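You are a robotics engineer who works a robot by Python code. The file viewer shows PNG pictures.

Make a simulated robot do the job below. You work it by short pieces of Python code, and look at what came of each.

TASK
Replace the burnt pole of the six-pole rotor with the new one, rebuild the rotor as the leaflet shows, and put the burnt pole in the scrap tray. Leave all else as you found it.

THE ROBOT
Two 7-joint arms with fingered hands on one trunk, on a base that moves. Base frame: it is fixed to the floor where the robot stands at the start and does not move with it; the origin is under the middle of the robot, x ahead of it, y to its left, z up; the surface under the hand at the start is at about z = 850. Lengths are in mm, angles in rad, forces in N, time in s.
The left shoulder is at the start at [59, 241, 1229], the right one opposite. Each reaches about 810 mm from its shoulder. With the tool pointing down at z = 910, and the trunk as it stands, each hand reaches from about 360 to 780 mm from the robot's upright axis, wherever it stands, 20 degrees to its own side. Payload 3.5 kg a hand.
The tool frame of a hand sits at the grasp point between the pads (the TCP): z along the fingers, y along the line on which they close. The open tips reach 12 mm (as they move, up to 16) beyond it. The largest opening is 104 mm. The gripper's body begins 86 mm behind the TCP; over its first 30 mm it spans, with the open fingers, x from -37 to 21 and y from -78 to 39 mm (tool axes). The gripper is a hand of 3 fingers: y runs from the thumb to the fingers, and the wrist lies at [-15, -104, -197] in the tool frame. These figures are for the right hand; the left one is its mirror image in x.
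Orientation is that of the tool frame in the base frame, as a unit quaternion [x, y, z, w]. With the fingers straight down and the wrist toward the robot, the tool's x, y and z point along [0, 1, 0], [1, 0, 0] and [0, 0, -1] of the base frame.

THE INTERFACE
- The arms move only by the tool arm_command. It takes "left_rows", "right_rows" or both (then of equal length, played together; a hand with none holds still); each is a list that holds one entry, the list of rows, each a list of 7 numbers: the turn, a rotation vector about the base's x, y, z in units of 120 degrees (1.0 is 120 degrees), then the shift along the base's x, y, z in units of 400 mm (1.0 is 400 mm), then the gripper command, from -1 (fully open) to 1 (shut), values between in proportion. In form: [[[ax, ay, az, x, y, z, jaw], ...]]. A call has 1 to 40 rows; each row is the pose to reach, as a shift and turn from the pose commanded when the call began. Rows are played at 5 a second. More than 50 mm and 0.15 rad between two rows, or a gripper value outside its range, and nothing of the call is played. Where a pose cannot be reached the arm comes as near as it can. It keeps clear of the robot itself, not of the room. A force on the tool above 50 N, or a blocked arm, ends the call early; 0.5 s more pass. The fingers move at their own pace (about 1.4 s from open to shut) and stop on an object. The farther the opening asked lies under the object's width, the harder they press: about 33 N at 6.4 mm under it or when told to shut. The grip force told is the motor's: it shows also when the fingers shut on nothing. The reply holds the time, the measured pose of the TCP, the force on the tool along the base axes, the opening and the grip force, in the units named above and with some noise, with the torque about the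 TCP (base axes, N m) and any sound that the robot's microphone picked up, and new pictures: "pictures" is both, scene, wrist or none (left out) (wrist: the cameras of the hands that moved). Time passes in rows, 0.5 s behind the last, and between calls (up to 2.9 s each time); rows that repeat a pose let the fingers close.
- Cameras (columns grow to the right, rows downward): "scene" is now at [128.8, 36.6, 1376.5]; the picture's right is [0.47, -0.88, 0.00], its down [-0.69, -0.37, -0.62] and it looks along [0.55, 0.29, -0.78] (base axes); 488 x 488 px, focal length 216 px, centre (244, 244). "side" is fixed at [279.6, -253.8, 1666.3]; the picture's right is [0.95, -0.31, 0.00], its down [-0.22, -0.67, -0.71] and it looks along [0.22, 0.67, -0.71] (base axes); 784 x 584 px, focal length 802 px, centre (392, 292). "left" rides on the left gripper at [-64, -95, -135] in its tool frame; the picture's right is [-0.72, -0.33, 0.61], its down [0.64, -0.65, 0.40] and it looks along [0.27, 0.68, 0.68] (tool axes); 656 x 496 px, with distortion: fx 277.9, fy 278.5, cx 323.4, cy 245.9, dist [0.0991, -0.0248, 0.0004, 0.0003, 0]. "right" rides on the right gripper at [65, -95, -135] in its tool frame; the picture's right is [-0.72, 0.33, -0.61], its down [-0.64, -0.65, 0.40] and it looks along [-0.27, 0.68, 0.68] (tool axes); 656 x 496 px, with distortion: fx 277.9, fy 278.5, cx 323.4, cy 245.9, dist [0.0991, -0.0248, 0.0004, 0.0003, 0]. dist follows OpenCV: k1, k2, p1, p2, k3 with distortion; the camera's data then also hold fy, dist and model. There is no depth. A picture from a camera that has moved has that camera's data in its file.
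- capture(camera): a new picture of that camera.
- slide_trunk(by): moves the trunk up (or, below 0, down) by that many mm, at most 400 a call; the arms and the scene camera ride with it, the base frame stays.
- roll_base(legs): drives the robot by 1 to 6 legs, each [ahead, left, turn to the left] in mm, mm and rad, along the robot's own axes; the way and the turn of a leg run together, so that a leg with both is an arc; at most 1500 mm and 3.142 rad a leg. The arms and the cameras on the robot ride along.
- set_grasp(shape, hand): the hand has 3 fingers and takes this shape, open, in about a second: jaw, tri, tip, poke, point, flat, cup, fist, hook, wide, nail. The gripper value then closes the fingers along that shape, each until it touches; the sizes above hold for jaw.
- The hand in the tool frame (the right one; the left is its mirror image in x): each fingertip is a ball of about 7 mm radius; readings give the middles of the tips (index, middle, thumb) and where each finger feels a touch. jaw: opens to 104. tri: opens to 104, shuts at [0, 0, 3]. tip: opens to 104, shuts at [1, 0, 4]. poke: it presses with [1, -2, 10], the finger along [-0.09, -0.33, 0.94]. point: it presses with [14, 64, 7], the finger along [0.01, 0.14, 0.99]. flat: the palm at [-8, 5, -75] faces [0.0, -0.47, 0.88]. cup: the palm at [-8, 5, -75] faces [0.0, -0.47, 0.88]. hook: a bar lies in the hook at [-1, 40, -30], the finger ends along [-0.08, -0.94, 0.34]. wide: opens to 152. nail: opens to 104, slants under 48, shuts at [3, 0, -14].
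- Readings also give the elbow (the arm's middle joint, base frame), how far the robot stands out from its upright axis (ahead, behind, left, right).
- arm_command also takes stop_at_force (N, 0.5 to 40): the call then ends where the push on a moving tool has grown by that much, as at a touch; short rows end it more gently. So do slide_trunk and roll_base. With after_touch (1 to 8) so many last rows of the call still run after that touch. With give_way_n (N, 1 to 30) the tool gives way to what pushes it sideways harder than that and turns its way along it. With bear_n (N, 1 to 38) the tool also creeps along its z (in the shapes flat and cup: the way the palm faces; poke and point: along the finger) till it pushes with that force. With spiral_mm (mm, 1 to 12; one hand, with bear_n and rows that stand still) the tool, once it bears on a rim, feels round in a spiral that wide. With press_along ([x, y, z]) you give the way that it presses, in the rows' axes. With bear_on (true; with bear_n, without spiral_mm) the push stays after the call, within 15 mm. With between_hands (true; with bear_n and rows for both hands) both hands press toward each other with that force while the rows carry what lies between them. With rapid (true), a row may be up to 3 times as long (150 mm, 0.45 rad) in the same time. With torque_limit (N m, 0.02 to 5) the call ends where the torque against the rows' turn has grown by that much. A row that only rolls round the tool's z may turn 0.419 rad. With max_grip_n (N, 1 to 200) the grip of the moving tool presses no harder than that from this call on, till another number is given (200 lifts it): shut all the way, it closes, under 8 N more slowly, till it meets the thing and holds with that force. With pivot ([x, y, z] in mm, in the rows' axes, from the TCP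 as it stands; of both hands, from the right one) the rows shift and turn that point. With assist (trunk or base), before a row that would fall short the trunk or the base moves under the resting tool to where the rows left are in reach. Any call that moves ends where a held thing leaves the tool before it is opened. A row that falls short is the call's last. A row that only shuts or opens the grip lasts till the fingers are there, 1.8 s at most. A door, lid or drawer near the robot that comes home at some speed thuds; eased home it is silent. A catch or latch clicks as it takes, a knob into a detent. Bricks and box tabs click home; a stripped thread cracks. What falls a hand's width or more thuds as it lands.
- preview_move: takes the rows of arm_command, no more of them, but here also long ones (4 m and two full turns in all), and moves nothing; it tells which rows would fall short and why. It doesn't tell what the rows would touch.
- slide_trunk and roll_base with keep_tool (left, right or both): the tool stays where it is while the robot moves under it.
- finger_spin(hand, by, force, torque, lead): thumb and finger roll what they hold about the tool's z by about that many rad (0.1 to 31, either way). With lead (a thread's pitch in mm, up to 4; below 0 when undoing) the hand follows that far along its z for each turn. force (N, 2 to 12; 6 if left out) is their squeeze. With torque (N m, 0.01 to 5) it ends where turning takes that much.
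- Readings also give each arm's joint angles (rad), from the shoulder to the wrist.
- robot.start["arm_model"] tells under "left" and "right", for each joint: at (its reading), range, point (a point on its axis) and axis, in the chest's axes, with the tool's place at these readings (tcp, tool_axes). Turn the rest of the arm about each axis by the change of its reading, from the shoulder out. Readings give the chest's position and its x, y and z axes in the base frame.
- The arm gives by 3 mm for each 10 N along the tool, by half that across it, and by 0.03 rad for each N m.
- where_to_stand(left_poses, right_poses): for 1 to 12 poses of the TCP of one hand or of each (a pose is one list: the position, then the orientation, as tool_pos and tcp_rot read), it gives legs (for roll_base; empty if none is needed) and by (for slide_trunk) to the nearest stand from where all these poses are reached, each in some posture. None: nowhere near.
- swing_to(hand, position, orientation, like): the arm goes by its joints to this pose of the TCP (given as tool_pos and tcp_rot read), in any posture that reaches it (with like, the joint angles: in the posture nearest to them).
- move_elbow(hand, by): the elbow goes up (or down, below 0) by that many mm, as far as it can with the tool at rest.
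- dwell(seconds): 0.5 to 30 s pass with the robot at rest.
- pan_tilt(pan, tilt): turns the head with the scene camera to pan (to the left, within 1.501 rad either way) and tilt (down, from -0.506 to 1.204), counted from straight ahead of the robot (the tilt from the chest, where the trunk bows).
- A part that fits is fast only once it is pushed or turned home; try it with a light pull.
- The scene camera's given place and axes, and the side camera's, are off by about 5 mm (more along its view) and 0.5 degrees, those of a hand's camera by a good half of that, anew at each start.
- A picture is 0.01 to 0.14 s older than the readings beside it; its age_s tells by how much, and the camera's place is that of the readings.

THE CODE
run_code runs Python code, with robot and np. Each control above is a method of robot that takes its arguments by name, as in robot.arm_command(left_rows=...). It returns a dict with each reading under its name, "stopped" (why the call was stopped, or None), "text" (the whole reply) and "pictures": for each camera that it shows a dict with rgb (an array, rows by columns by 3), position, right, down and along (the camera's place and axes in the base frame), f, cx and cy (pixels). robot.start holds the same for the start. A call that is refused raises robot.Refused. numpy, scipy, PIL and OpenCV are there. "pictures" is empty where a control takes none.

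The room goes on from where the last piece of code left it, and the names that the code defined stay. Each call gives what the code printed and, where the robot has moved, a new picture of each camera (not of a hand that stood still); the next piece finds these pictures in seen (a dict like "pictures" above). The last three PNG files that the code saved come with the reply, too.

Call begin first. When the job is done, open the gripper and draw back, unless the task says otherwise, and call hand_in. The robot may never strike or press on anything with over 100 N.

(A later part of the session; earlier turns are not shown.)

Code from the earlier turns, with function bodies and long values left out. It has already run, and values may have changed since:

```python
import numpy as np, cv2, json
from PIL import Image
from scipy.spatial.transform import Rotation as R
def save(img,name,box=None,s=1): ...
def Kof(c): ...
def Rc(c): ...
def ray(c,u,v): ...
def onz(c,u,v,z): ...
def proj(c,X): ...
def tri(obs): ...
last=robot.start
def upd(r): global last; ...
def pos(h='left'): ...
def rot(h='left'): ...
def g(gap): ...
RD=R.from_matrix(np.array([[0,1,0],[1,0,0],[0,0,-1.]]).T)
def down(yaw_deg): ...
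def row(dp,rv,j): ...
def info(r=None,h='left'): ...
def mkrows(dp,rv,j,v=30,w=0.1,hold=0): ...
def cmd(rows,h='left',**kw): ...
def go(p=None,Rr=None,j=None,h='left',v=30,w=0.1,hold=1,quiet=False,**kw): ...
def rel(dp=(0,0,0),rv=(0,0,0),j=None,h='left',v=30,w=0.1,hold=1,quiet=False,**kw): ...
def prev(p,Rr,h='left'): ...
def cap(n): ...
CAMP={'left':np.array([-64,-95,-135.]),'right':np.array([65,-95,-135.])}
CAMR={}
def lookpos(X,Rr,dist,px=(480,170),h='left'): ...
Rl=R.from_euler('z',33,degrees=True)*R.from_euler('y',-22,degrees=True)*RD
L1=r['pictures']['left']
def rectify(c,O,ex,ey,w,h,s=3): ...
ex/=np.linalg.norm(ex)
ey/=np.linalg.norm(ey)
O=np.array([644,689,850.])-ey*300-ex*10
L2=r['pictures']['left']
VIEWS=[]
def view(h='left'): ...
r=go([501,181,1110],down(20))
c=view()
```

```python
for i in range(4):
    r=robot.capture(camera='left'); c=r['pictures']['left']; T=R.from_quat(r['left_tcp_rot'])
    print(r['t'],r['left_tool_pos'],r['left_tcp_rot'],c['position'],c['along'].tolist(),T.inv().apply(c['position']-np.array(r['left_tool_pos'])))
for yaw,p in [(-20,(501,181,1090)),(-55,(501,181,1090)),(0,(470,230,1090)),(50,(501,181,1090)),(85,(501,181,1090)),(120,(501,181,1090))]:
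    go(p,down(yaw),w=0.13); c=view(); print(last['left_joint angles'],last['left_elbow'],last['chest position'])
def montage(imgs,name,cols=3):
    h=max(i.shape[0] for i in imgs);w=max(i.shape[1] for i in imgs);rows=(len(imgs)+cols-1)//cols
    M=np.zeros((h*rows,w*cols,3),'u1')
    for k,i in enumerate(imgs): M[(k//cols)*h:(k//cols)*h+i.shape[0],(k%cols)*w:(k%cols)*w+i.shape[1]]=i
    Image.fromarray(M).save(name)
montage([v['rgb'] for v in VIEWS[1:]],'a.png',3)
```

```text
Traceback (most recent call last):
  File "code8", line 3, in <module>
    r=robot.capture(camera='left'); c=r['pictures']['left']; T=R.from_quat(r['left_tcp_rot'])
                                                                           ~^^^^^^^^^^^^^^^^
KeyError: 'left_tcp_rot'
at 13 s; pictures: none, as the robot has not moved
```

```python
for i in range(4):
    r=upd(robot.dwell(seconds=0.5)); c=robot.capture(camera='left')['pictures']['left']; T=R.from_quat(r['left_tcp_rot'])
    print(r['t'],r['left_tool_pos'],r['left_tcp_rot'],c['position'],c['along'].tolist(),T.inv().apply(c['position']-np.array(r['left_tool_pos'])))
for yaw,p in [(-20,(501,181,1090)),(-55,(501,181,1090)),(0,(470,230,1090)),(50,(501,181,1090)),(85,(501,181,1090)),(120,(501,181,1090))]:
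    go(p,down(yaw),w=0.13); c=view(); print(last['left_joint angles'],last['left_elbow'],last['chest position'])
def montage(imgs,name,cols=3):
    h=max(i.shape[0] for i in imgs);w=max(i.shape[1] for i in imgs);rows=(len(imgs)+cols-1)//cols
    M=np.zeros((h*rows,w*cols,3),'u1')
    for k,i in enumerate(imgs): M[(k//cols)*h:(k//cols)*h+i.shape[0],(k%cols)*w:(k%cols)*w+i.shape[1]]=i
    Image.fromarray(M).save(name)
montage([v['rgb'] for v in VIEWS[1:]],'a.png',3)
```

```text
13.6 [500.7, 180.7, 1108.4] [0.572, 0.82, 0.001, 0.002] [ 434.3   86.2 1243.1] [0.5504, 0.4877, -0.6776] [ -66.04  -94.42 -134.93]
14.1 [500.7, 180.7, 1108.4] [0.572, 0.82, 0.001, 0.002] [ 434.3   86.2 1243.1] [0.5505, 0.4877, -0.6775] [ -66.04  -94.42 -134.93]
14.7 [500.7, 180.7, 1108.4] [0.572, 0.82, 0.001, 0.002] [ 434.3   86.2 1243.1] [0.5505, 0.4876, -0.6775] [ -66.04  -94.42 -134.93]
15.2 [500.7, 180.7, 1108.4] [0.572, 0.82, 0.001, 0.002] [ 434.2   86.2 1243.1] [0.5505, 0.4876, -0.6775] [ -66.01  -94.51 -134.93]
t=16.7 left pos [ 502.1  181.9 1089.4] yaw -19.6 z [-0.005, 0.007, -1.0] F [0.0, 0.1, 1.1] M [-0.02, -0.02, 0.0] gap 102.6 grip 0.1 stop: None
[1.541, 0.892, -1.196, 2.03, 1.162, -1.388, 0.763] [267.6, 460.6, 1209.0] [38.3, 1.0, 1232.2]
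t=18.5 left pos [ 500.4  180.3 1089.6] yaw -55.4 z [0.002, -0.006, -1.0] F [-0.5, -0.3, 0.4] M [0.01, -0.04, 0.0] gap 102.6 grip 0.0 stop: None
[1.475, 0.911, -1.112, 1.829, 1.58, -1.241, -0.084] [264.4, 463.3, 1201.7] [38.3, 1.0, 1232.2]
t=21.1 left pos [ 469.5  230.8 1090.4] yaw 0.3 z [-0.0, 0.003, -1.0] F [0.1, 0.3, 0.2] M [0.0, 0.01, 0.0] gap 102.6 grip 0.1 stop: None
[1.529, 1.018, -1.176, 2.211, 1.073, -1.562, 1.115] [236.1, 481.0, 1214.7] [38.4, -0.5, 1231.7]
t=23.5 left pos [ 500.9  182.1 1089.9] yaw 50.1 z [0.005, -0.004, -1.0] F [0.2, 0.7, -0.4] M [0.01, 0.01, -0.01] gap 102.6 grip 0.1 stop: None
[1.782, 0.553, -1.511, 1.88, 1.122, -2.002, 2.059] [330.1, 371.8, 1258.6] [38.5, 0.3, 1233.6]
t=25.6 left pos [ 500.7  181.6 1090.6] yaw 85.0 z [0.0, 0.0, -1.0] F [0.4, -0.4, -0.9] M [-0.02, -0.01, 0.0] gap 102.6 grip 0.1 stop: None
[1.99, 0.36, -1.806, 1.562, 1.534, -2.012, 2.576] [338.4, 323.3, 1311.4] [38.4, 0.5, 1231.9]
t=27.6 left pos [ 500.6  182.1 1090.3] yaw 120.3 z [-0.001, -0.002, -1.0] F [0.4, 0.0, -0.1] M [-0.02, -0.01, -0.03] gap 102.6 grip 0.1 stop: None
[2.061, 0.215, -2.014, 1.218, 1.936, -2.023, 2.953] [340.5, 279.3, 1324.7] [40.2, 0.8, 1226.3]
at 28 s; pictures: scene, left, side, a.png
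```

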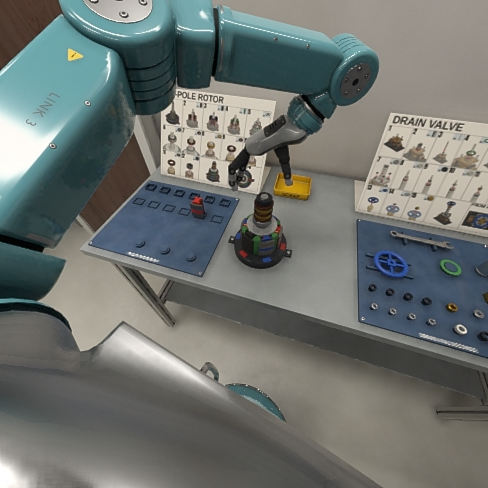

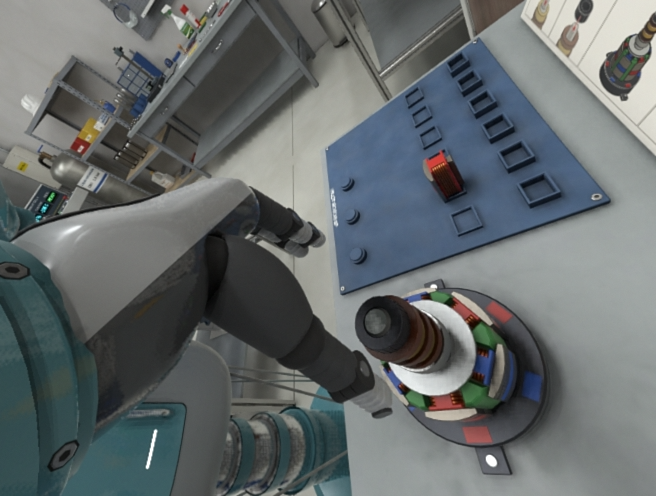

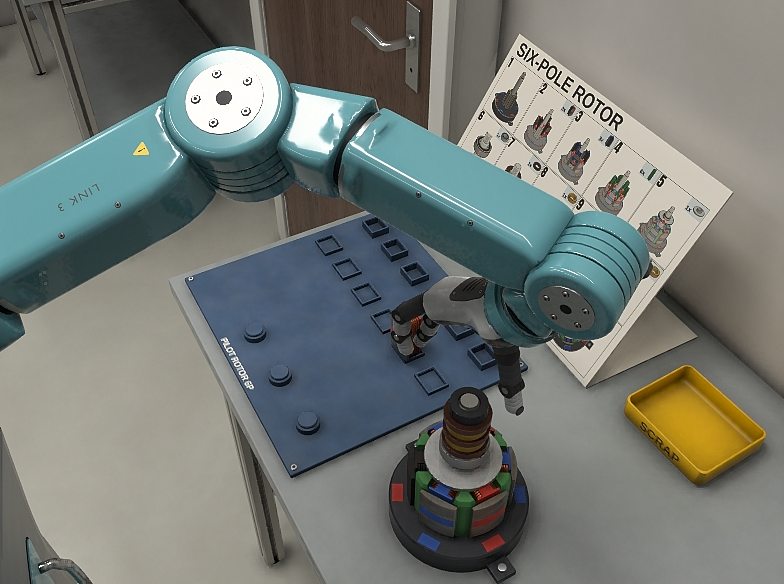

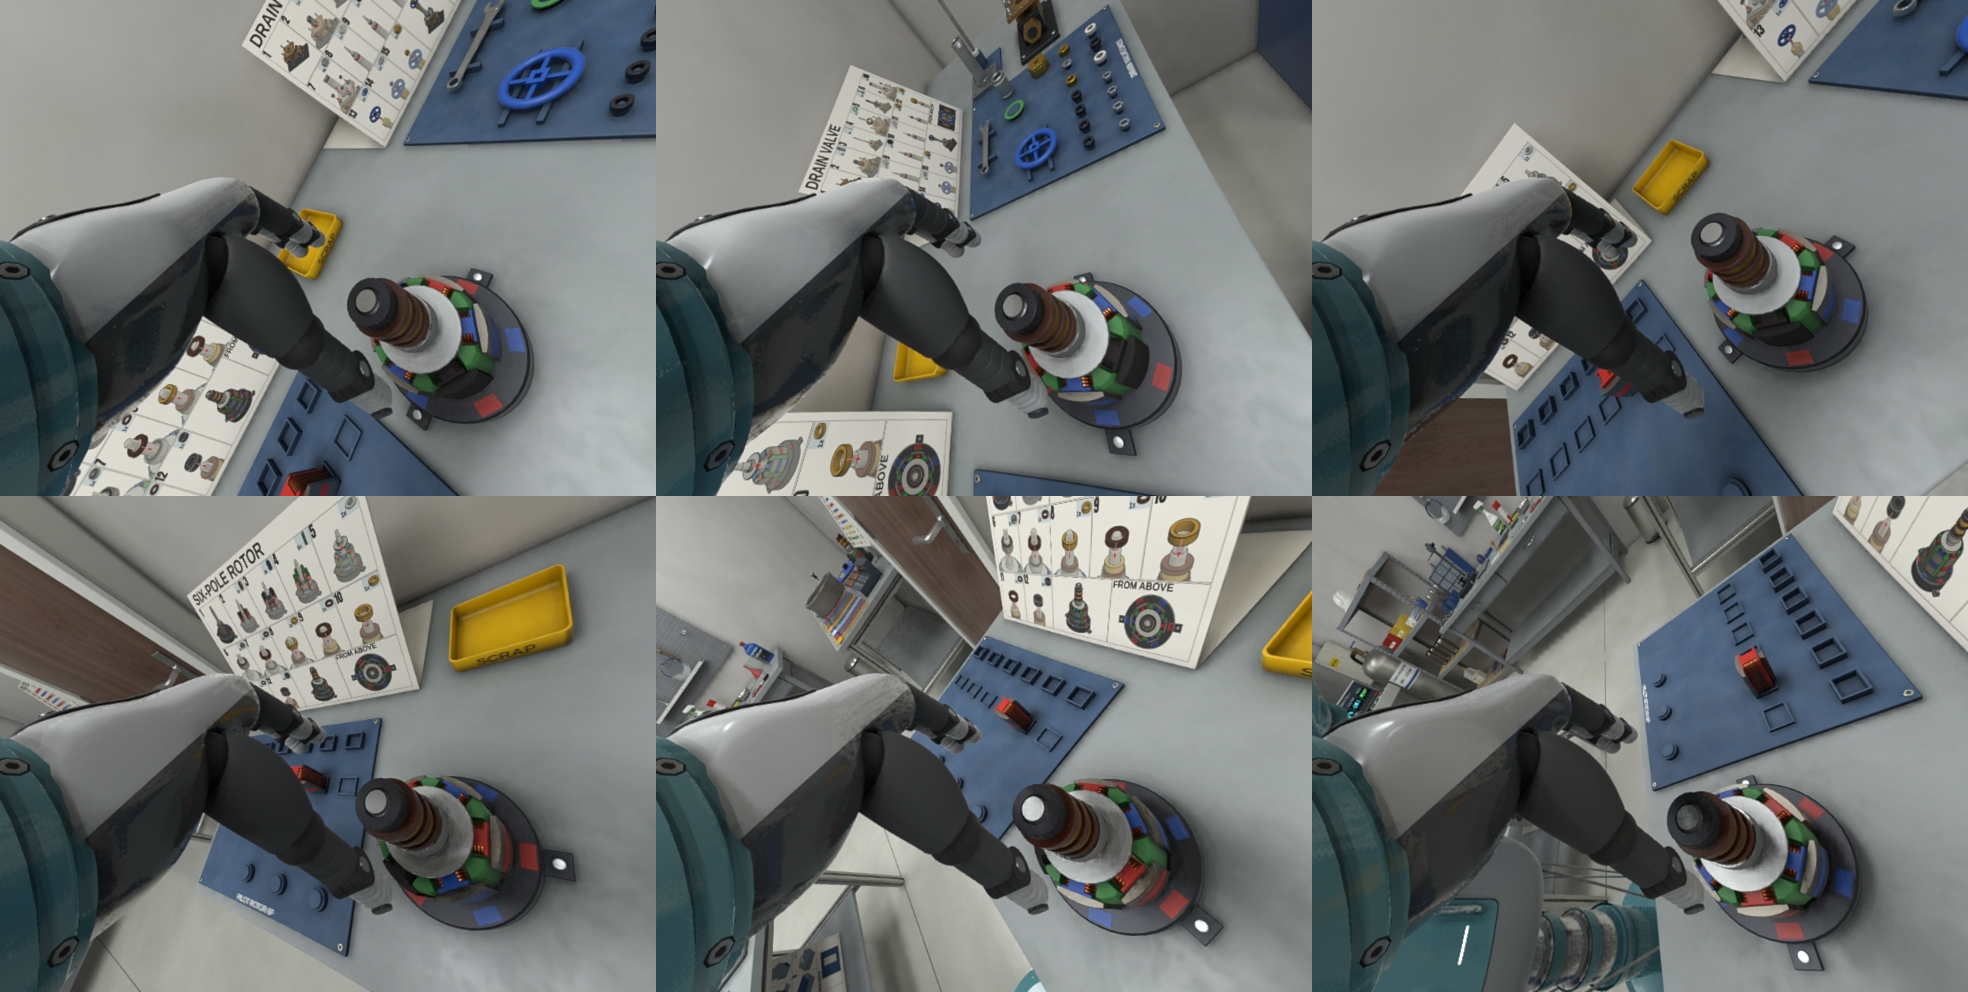

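```python
for c in VIEWS:
    T=R.from_quat(c['tq']); print(T.inv().apply(c['position']-c['tp']), np.degrees(R.from_matrix(CAMR['left'].T@T.as_matrix().T@Rc(c)).as_rotvec()))
F={0:dict(top=(382,309),lugR=(535,320),redR=(512,322),blue1=(516,395),redB=(449,414),mFR=(338,277)),
1:dict(top=(365,301),lugR=(478,277),lugL=(418,414),blue1=(515,340),redB=(486,406)),
2:dict(top=(357,305),lugL=(462,441),redB=(506,376),blueL=(451,417),mFR=(320,478)),
3:dict(top=(400,234),lugR=(525,244),lugL=(418,350),redB=(488,357),blue1=(536,309),mFR=(328,285)),
4:dict(top=(375,305),lugR=(559,367),redR=(528,360),blue1=(486,420),mNR=(340,450),mFR=(377,226)),
5:dict(top=(376,311),lugR=(546,429),redR=(517,409),blue1=(444,420),blue2=(522,331),mFR=(459,189)),
6:dict(top=(376,321),lugR=(491,461),redR=(477,435),blue2=(532,385),mFR=(597,197),mNR=(343,289))}
def refine(c,name,uv):
    u,v=int(uv[0]),int(uv[1]); W=22 if name[0] in 'rbt' else 10
    x0,y0=max(u-W,0),max(v-W,0); im=c['rgb'][y0:v+W+1,x0:u+W+1].astype('f4'); s=6
    im=cv2.resize(im,None,fx=s,fy=s,interpolation=cv2.INTER_CUBIC)
    if name.startswith('red'): f=im[...,0]-im[...,1]
    elif name.startswith('blue'): f=im[...,2]-im[...,0]
    elif name[0]=='m': f=im[...,0]
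    else: f=im.mean(2)
    cy,cx=int((v-y0+.5)*s),int((u-x0+.5)*s)
    if name[0]=='m':
        hi=f[cy-4*s:cy+4*s,cx-4*s:cx+4*s].max(); lo=np.median(f[cy-5*s:cy+5*s,cx-5*s:cx+5*s])
    else:
        hi=np.median(f[cy-2*s:cy+2*s,cx-2*s:cx+2*s]); lo=np.percentile(f,30 if name!='top' else 15)
    m=(f>(hi+lo)/2).astype('u1'); n,lab,st,ce=cv2.connectedComponentsWithStats(m)
    k=1+np.argmin([np.hypot(ce[i][0]-cx,ce[i][1]-cy)+(1e3 if st[i,4]<3*s*s else 0) for i in range(1,n)])
    cnt=max(cv2.findContours((lab==k).astype('u1'),cv2.RETR_EXTERNAL,cv2.CHAIN_APPROX_NONE)[0],key=len); hull=cv2.convexHull(cnt); M=cv2.moments(hull)
    px,py=M['m10']/M['m00'],M['m01']/M['m00']
    vis=np.clip(im,0,255).astype('u1').copy(); cv2.drawContours(vis,[hull],0,(0,255,0),1)
    return np.array([x0+(px+.5)/s-.5,y0+(py+.5)/s-.5]),cv2.resize(vis,(150,150))
OBS=[];vis=[]
for i,d in F.items():
    for n,uv in d.items():
        p,vv=refine(VIEWS[i],n,uv); OBS.append((i,n,p)); cv2.putText(vv,f'{i}{n}',(2,12),0,0.45,(255,255,0)); vis.append(vv)
montage(vis,'a.png',8)
for n in sorted(set(o[1] for o in OBS)):
    ob=[(VIEWS[i],*p) for i,m,p in OBS if m==n]
    if len(ob)>1: print(n,tri(ob))
```

```text
[ -65.95  -94.39 -134.93] [-0.24 -0.08  0.2 ]
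[ -64.6   -96.73 -136.31] [-0.14 -0.24  0.  ]
[ -64.8   -95.68 -134.85] [-0.13 -0.14  0.15]
[ -67.06  -95.78 -133.75] [-0.03 -0.08 -0.03]
[ -66.14  -95.81 -133.24] [ 0.04 -0.2   0.19]
[ -64.24  -96.52 -133.6 ] [-0.23 -0.11  0.14]
[ -63.61  -96.03 -132.92] [-0.18 -0.05  0.19]
blue1 (array([459.44, 131.27, 883.97]), [0.8, 1.1, 2.5, 2.5, 0.9])
blue2 (array([571.87, 153.37, 883.48]), [0.9, 0.9])
lugL (array([491.66, 256.18, 870.6 ]), [1.1, 0.4, 1.0])
lugR (array([524.95,  90.08, 866.68]), [1.2, 1.5, 2.9, 2.6, 0.9, 2.7])
mFR (array([660.36, 332.04, 866.91]), [1.5, 2.8, 2.7, 2.4, 1.3, 2.3])
mNR (array([355.51, 276.18, 872.39]), [1.4, 1.4])
redB (array([446.27, 195.44, 886.47]), [2.2, 0.7, 1.2, 1.3])
redR (array([522.22, 109.81, 888.1 ]), [1.4, 1.3, 0.3, 1.9])
top (array([ 509.69,  174.06, 1048.89]), [1.1, 0.5, 1.9, 2.3, 1.9, 0.5, 1.8])
at 28 s; pictures: a.png
```

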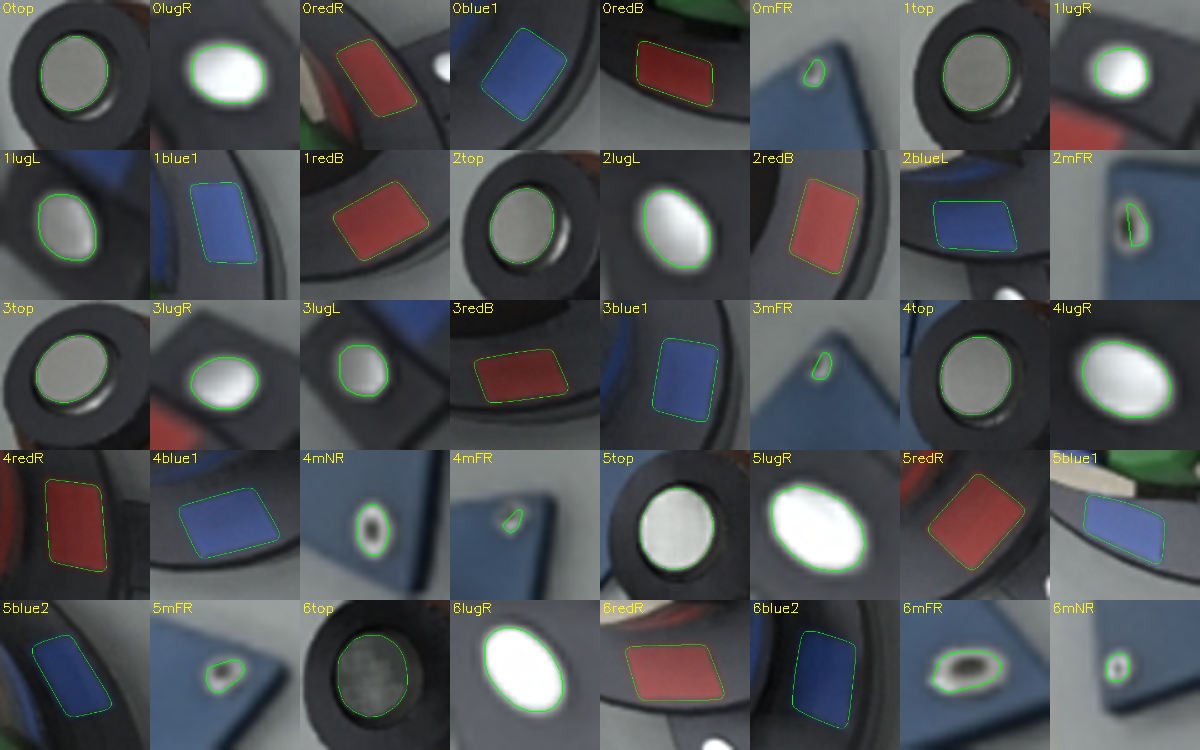

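```python
from scipy.optimize import least_squares
def corr(c,m,mode='A'):
    d=dict(c)
    if mode=='A': M=Rc(c); p=np.array(c['position'],float)
    else:
        T=R.from_quat(c['tq']); M=T.as_matrix()@CAMR[c['h']]; p=c['tp']+T.apply(CAMP[c['h']])
    d['position']=p+M@m[:3]; M=M@R.from_rotvec(m[3:6]).as_matrix()
    d['right'],d['down'],d['along']=M.T; return d
def BA(OBS,mode):
    names=sorted(n for n in set(o[1] for o in OBS) if sum(o[1]==n for o in OBS)>1)
    X0=np.array([tri([(VIEWS[i],*p) for i,m,p in OBS if m==n])[0] for n in names])
    def res(x,full=False):
        cs={i:corr(VIEWS[i],x[:6],mode) for i in set(o[0] for o in OBS)}; X=x[6:].reshape(-1,3)
        e=[(proj(cs[i],X[names.index(n)])[0]-p)*(0.4 if n[0]=='m' else 1) for i,n,p in OBS if n in names]
        if full: return np.array(e)
        return np.concatenate(e+[x[:3]/3*0.4,x[3:6]/0.006*0.4])
    s=least_squares(res,np.r_[np.zeros(6),X0.ravel()],x_scale=np.r_[1,1,1,.003,.003,.003,np.ones(X0.size)],loss='soft_l1')
    print(mode,'rms',np.sqrt((res(s.x,True)**2).mean()),'mount',s.x[:3],np.degrees(s.x[3:6]))
    for n,X in zip(names,s.x[6:].reshape(-1,3)): print('  ',n,X)
    return s.x[:6],res(s.x,True)
mA,eA=BA(OBS,'A'); mB,eB=BA(OBS,'B')
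```

```text
A rms 0.5899951479578995 mount [-0.69 -4.51 -2.5 ] [-1.41 -0.92 -1.27]
   blue1 [460.03 130.79 887.12]
   blue2 [571.54 154.55 885.73]
   lugL [488.54 257.9  875.82]
   lugR [527.01  91.33 870.17]
   mFR [653.7  338.64 869.91]
   mNR [350.24 269.95 875.88]
   redB [445.14 195.34 890.73]
   redR [523.17 110.04 890.83]
   top [ 509.18  174.93 1052.39]
B rms 0.3037194332249254 mount [ 2.01  1.64 -3.16] [-0.62 -0.17 -0.17]
   blue1 [455.99 130.22 868.73]
   blue2 [574.36 152.28 869.  ]
   lugL [490.58 262.08 854.19]
   lugR [525.2   87.22 848.75]
   mFR [665.32 342.52 849.12]
   mNR [341.39 281.88 850.11]
   redB [442.62 197.73 873.05]
   redR [521.47 107.28 868.77]
   top [ 508.47  175.25 1041.86]
at 28 s; pictures: none, as the robot has not moved
```

```python
go([501,181,1120],down(40),w=0.13)
for Rr,p in [(R.from_euler('z',-10,degrees=True)*R.from_euler('y',-25,degrees=True)*RD,(470,330,1000+30)),
             (down(0),(400,300,1030)),
             (down(-45),(450,370,1040)),
             (down(0),(520,260,1170))]:
    print(prev(p,Rr).split('\n')[0])
go([440,330,1120],down(0),w=0.13)
go((420,330,1000),down(-5)); view()
go((440,330,1010),R.from_euler('z',-5,degrees=True)*R.from_euler('y',-25,degrees=True)*RD); view()
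go((470,360,1030),down(-45)); view()
go((470,340,1130),down(-10))
go((540,250,1180),down(10)); view()
montage([v['rgb'] for v in VIEWS[7:]],'a.png',2)
```

```text
t=30.7 left pos [ 500.8  179.8 1121.6] yaw 39.8 z [0.004, 0.0, -1.0] F [-0.1, 0.0, -0.6] M [-0.01, 0.0, -0.04] gap 102.6 grip 0.2 stop: None
every row is in reach
every row is in reach
every row is in reach
every row is in reach
t=32.4 left pos [ 440.3  330.2 1119.3] yaw 0.2 z [-0.004, 0.007, -1.0] F [0.1, -0.8, -0.1] M [0.0, 0.01, 0.04] gap 102.6 grip 0.1 stop: None
t=33.9 left pos [419.1 331.3 999. ] yaw -4.9 z [-0.001, -0.001, -1.0] F [-0.4, -0.3, 0.0] M [0.03, -0.03, -0.03] gap 102.6 grip 0.2 stop: None
t=35.9 left pos [ 440.5  328.3 1009.6] yaw -4.9 z [0.423, -0.036, -0.906] F [0.0, 0.4, 0.0] M [-0.01, 0.03, 0.0] gap 102.6 grip 0.1 stop: None
t=38.8 left pos [ 469.1  360.3 1029.6] yaw -45.0 z [-0.004, -0.006, -1.0] F [0.5, -0.6, -0.1] M [-0.01, 0.03, 0.01] gap 102.6 grip 0.1 stop: None
t=41.2 left pos [ 470.3  341.3 1130.6] yaw -10.4 z [-0.003, 0.0, -1.0] F [0.1, 0.3, -0.2] M [-0.04, 0.01, 0.0] gap 102.6 grip 0.0 stop: None
t=42.7 left pos [ 540.5  246.9 1182.1] yaw 10.1 z [-0.0, 0.003, -1.0] F [0.4, 0.5, -0.2] M [0.01, -0.01, -0.01] gap 102.6 grip 0.0 stop: None
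at 43 s; pictures: scene, left, side, a.png
```

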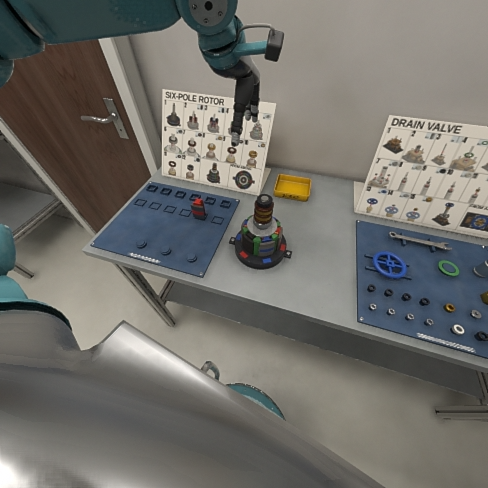

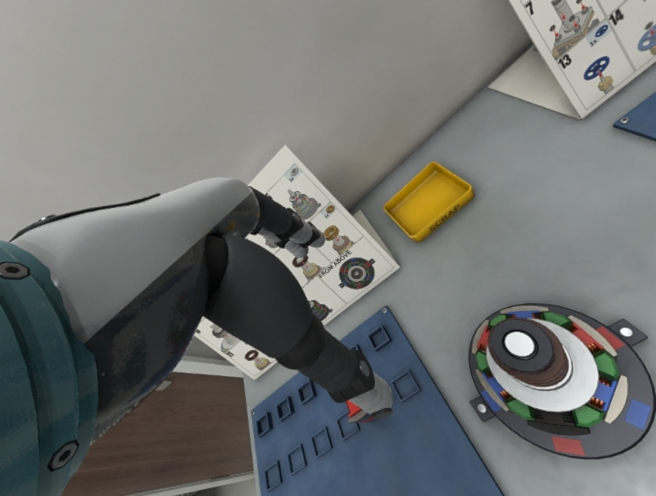

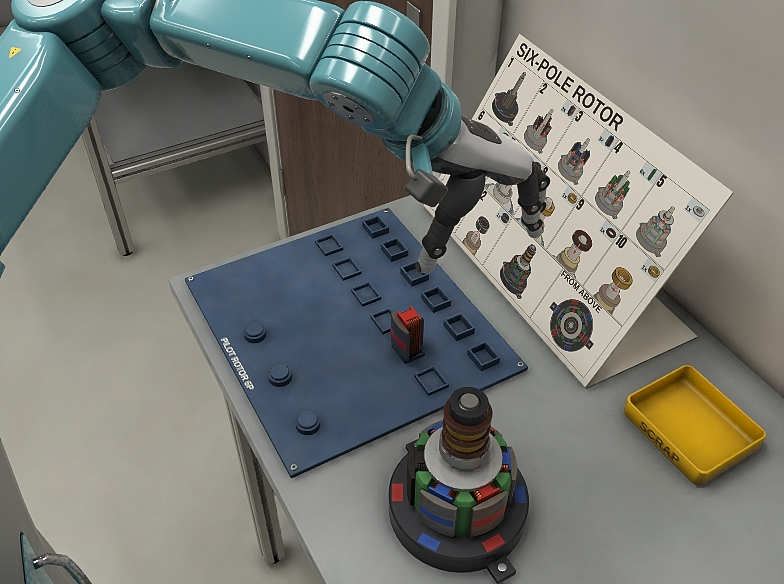

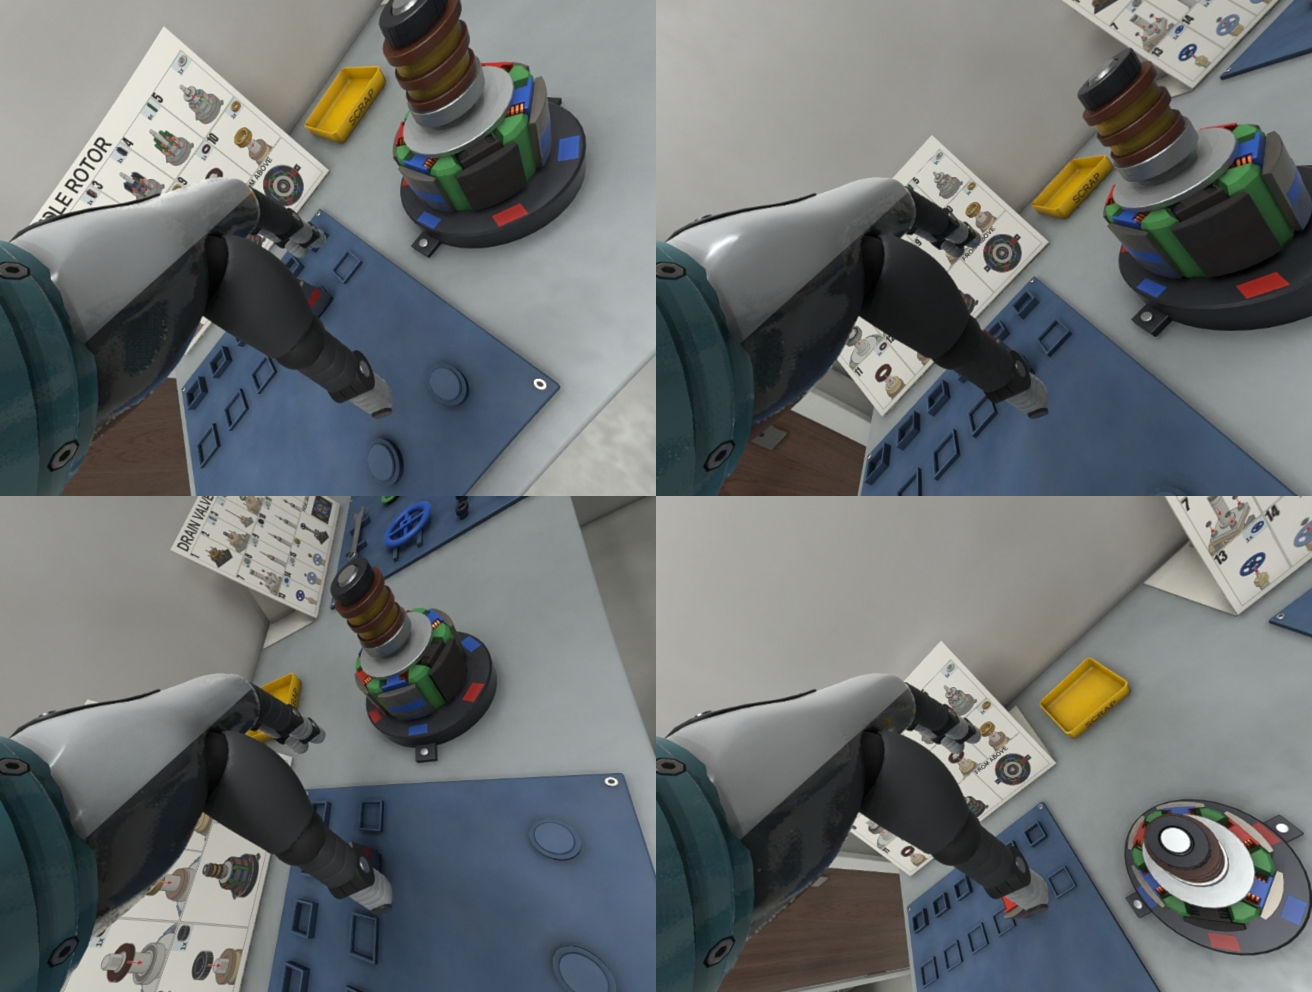

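```python
F2={7:dict(redB=(510,215),blue1=(568,148),blueL=(429,221),lugL=(423,243),mNR=(540,384)),
8:dict(redB=(1263-656,286),blueL=(1151-656,288),lugL=(1147-656,317)),
9:dict(top=(348,577-496),redB=(473,692-496),blueL=(418,730-496),lugL=(424,752-496),mNR=(611,781-496)),
10:dict(top=(1177-656,840-496),redB=(1223-656,942-496),blue1=(1294-656,910-496),lugR=(1282-656,828-496),lugL=(1137-656,904-496))}
vis=[]
for i,d in F2.items():
    for n,uv in d.items():
        p,vv=refine(VIEWS[i],n,uv); OBS.append((i,n,p)); cv2.putText(vv,f'{i}{n}',(2,12),0,0.45,(255,255,0)); vis.append(vv)
montage(vis,'a.png',8)
OBS=[o for o in OBS if not(o[1]=='mFR' and o[0] in(0,2,3,4))]
ANG=dict(redR=0,blue2=60,red2=120,blueL=180,redB=240,blue1=300)
def model(y):
    cx,cy,th,rm,zm,rl,zl,zt=y[:8]
    X={n:np.array([cx+rm*np.cos(th+np.radians(a)),cy+rm*np.sin(th+np.radians(a)),zm]) for n,a in ANG.items()}
    X['lugR']=np.array([cx+rl*np.cos(th),cy+rl*np.sin(th),zl]);X['lugL']=np.array([cx-rl*np.cos(th),cy-rl*np.sin(th),zl])
    X['top']=np.array([cx,cy,zt]);X['mFR']=np.array([y[8],y[9],y[12]]);X['mNR']=np.array([y[10],y[11],y[12]]);return X
def BA2(mode,sp=0.5,sr=0.0015):
    nv=len(VIEWS)
    def res(x,full=False):
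        X=model(x[6:19]); pv=x[19:].reshape(-1,6)
        cs={i:corr(VIEWS[i],x[:6]+pv[i],mode) for i in range(nv)}
        e=[(proj(cs[i],X[n])[0]-p)*(0.5 if n[0] in'ml' else 1) for i,n,p in OBS]
        if full: return np.array(e)
        return np.concatenate(e+[x[:3]/3*0.25,x[3:6]/0.006*0.25,(pv/np.r_[sp,sp,sp,sr,sr,sr]*0.25).ravel()])
    x0=np.r_[np.zeros(6),508,175,-1.38,69,870,89,851,1042,665,342,341,282,850,np.zeros(6*nv)]
    s=least_squares(res,x0,x_scale='jac',loss='soft_l1',f_scale=0.5)
    print(mode,'cost',s.cost,'rms',np.sqrt((res(s.x,True)**2).mean()),'mount',s.x[:3],np.degrees(s.x[3:6]),'\n',s.x[6:19],np.degrees(s.x[8]))
    return s
sA=BA2('A');sB=BA2('B'); print((sB.x[19:].reshape(-1,6)*[1,1,1,57,57,57]))
```

```text
A cost 2.140492831676649 rms 0.13508897193565209 mount [ 1.87  0.66 -3.01] [-0.33 -0.37 -0.23] 
 [ 508.83  174.3    -1.38   67.65  879.21   87.42  860.15 1045.32  661.31  337.43  345.58  278.49  860.05] -79.30548133280384
B cost 1.6510612414500776 rms 0.1387828285119851 mount [ 1.52  1.74 -3.2 ] [-0.35 -0.45 -0.02] 
 [ 508.22  175.39   -1.39   67.82  878.7    87.63  859.48 1045.14  661.69  338.8   344.74  280.3   860.08] -79.48040513846797
[[ 0.28 -0.39 -0.04 -0.02  0.02  0.02]
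 [-0.23  0.01 -0.21 -0.01 -0.01 -0.06]
 [ 0.45  0.56  0.03 -0.03  0.    0.08]
 [ 0.06 -0.14  0.13  0.09  0.03 -0.12]
 [ 0.52  0.21  0.06 -0.02 -0.04  0.05]
 [-0.31  0.02  0.13 -0.02 -0.06  0.04]
 [-0.26 -0.02  0.09 -0.04 -0.01  0.02]
 [ 0.21 -0.12  0.07  0.02  0.04 -0.02]
 [ 0.11  0.2   0.13 -0.01  0.01  0.01]
 [-0.91 -0.15 -0.53  0.03 -0.05 -0.04]
 [-0.03 -0.09 -0.01 -0.01  0.03 -0.  ]]
at 43 s; pictures: a.png
```

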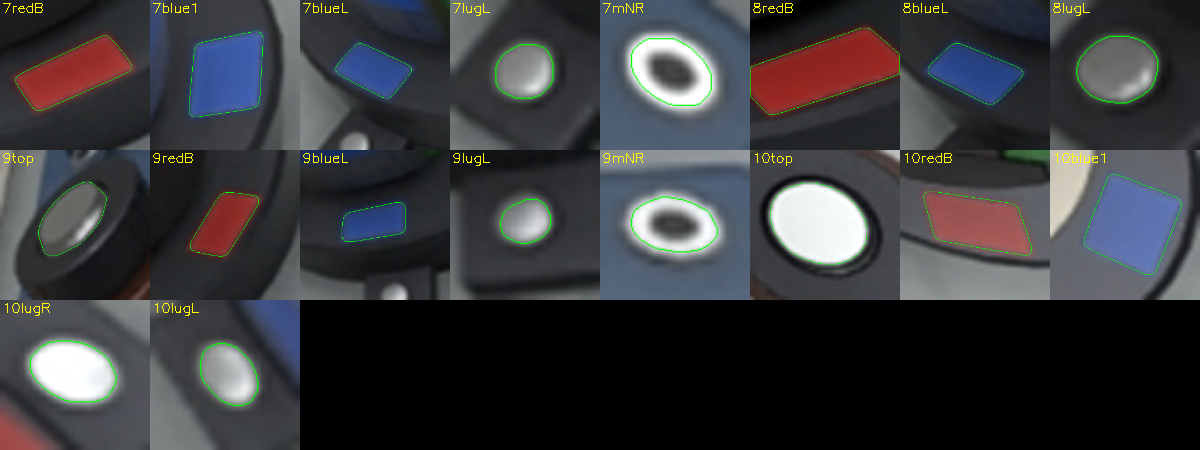

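```python
MOUNT=sB.x[:6].copy(); AX=np.array([508.2,175.4]); TH=-79.5
pv=sB.x[19:].reshape(-1,6)
CV=[corr(VIEWS[i],MOUNT+pv[i],'B') for i in range(len(pv))]
def cv_(c): return corr(c,MOUNT,'B')
def grid(img,x0,y0,s,step=10,flipy=True,lab=True):
    img=img.copy();h,w=img.shape[:2]
    for k in range(int(np.ceil(x0/step)),int((x0+w/s)/step)+1):
        x=int(round((k*step-x0)*s)); ov=img.copy(); cv2.line(ov,(x,0),(x,h),(255,255,0),1); img=cv2.addWeighted(ov,.3,img,.7,0); cv2.putText(img,str(k*step),(x+2,12),0,0.4,(255,255,0))
    for k in range(int(np.ceil((y0-h/s)/step)),int(y0/step)+1):
        y=int(round((y0-k*step)*s)); ov=img.copy(); cv2.line(ov,(0,y),(w,y),(255,255,0),1); img=cv2.addWeighted(ov,.3,img,.7,0); cv2.putText(img,str(k*step),(2,y-2),0,0.4,(255,255,0))
    return img
def gam(img,gm=0.65): return (255*(img/255.)**gm).astype('u1')
def sideview(c,A,z1,z0,hw=60,s=6,step=10):
    d=np.array(A[:2])-c['position'][:2]; d/=np.linalg.norm(d); ex=np.array([d[1],-d[0],0])
    return grid(gam(rectify(c,np.r_[A[:2],z1]-ex*hw,ex,[0,0,-1.],2*hw,z1-z0,s)),-hw,z1,s,step)
def topview(c,A,z,hw=60,s=6,step=10,yaw=0):
    # picture up = +x (turned by yaw), picture right = -y; labels are offsets from A
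    a=np.radians(yaw); f=np.array([np.cos(a),np.sin(a),0]); rt=np.array([np.sin(a),-np.cos(a),0])
    im=gam(rectify(c,np.r_[A[:2],z]+f*hw-rt*hw,rt,-f,2*hw,2*hw,s))
    return grid(im,-hw,hw,s,step) if step else im
montage([sideview(CV[i],AX,1065,880,62,6) for i in (8,9)],'a.png',2)
```

```text
at 43 s; pictures: a.png
```

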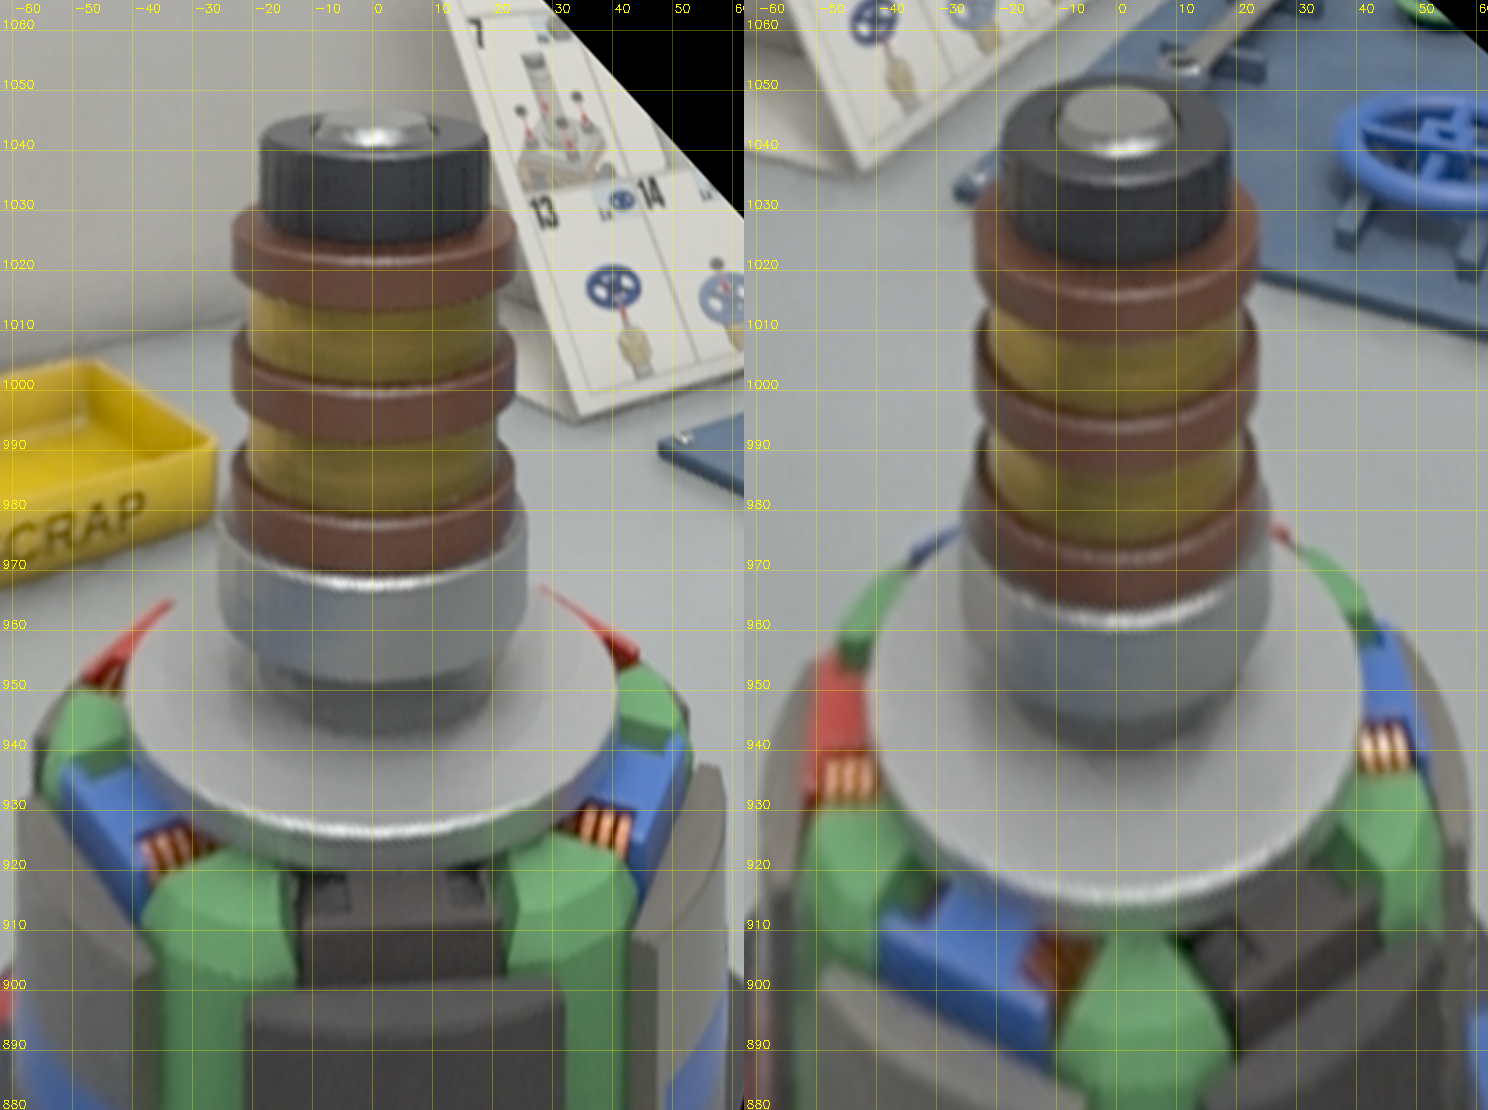

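```python
c=CV[8]; Dh=np.linalg.norm(c['position'][:2]-AX); Hc=c['position'][2]; print(Dh,Hc)
for n,y,r_ in [('nut top',158,18.5),('nut bot',241,18.5),('w3 top',261,23),('w3 bot',312,23),('r2 bot',376,20.5),('w2 top',393,23),('w2 bot',443,23),('r1 bot',508,20.5),('w1 top',526,23),('w1 bot',575,23),('brg top',585,25),('brg bot',682,25),('hub bot',735,19),('plate top',831,39.5),('plate bot',868,40)]:
    zp=1065-y/6; print(n, round(Hc-(Hc-zp)*(Dh-r_)/Dh,1))
# mat frame: origin at near-right screw
mN=sB.x[16:18]; mF=sB.x[14:16]; mu=(mF-mN)/np.linalg.norm(mF-mN); mv=np.array([-mu[1],mu[0]]); print(mu,np.degrees(np.arctan2(mu[1],mu[0])),np.linalg.norm(mF-mN))
def M2(u,v): return mN+mu*u+mv*v
def toM(p): return np.array([(p[:2]-mN)@mu,(p[:2]-mN)@mv])
print('rotor in mat frame',toM(AX))
go((470,420,1100),down(10))
go((440,520,1010),down(10)); c1=cv_(view())
go((560,480,1020),down(10)); c2=cv_(view())
montage([topview(c1,M2(100,100),860,130,3.5,20,10.5),topview(c2,M2(210,80),860,130,3.5,20,10.5)],'a.png',2)
```

```text
241.76180466863823 1089.4504202338178
nut top 1042.6
nut bot 1029.8
w3 top 1028.0
w3 bot 1020.3
r2 bot 1009.7
w2 top 1008.1
w2 bot 1000.5
r1 bot 989.6
w1 top 988.0
w1 bot 980.6
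brg top 980.1
brg bot 965.6
hub bot 954.0
plate top 953.1
plate bot 948.3
[0.98 0.18] 10.4586782321026 322.30166666936634
rotor in mat frame [ 141.7  -132.83]
t=45.2 left pos [ 470.4  420.4 1099.9] yaw 10.0 z [-0.0, 0.003, -1.0] F [-1.0, -0.5, -0.3] M [0.0, -0.05, -0.01] gap 102.6 grip 0.0 stop: None
t=46.6 left pos [ 440.9  520.9 1008.4] yaw 10.0 z [0.006, -0.005, -1.0] F [0.2, -0.3, 0.6] M [0.01, 0.0, 0.0] gap 102.6 grip 0.0 stop: None
t=48.8 left pos [ 560.   476.6 1018.3] yaw 10.1 z [-0.003, 0.003, -1.0] F [-0.1, 0.1, 0.4] M [-0.02, 0.02, -0.03] gap 102.6 grip 0.1 stop: None
at 49 s; pictures: scene, left, side, a.png
```

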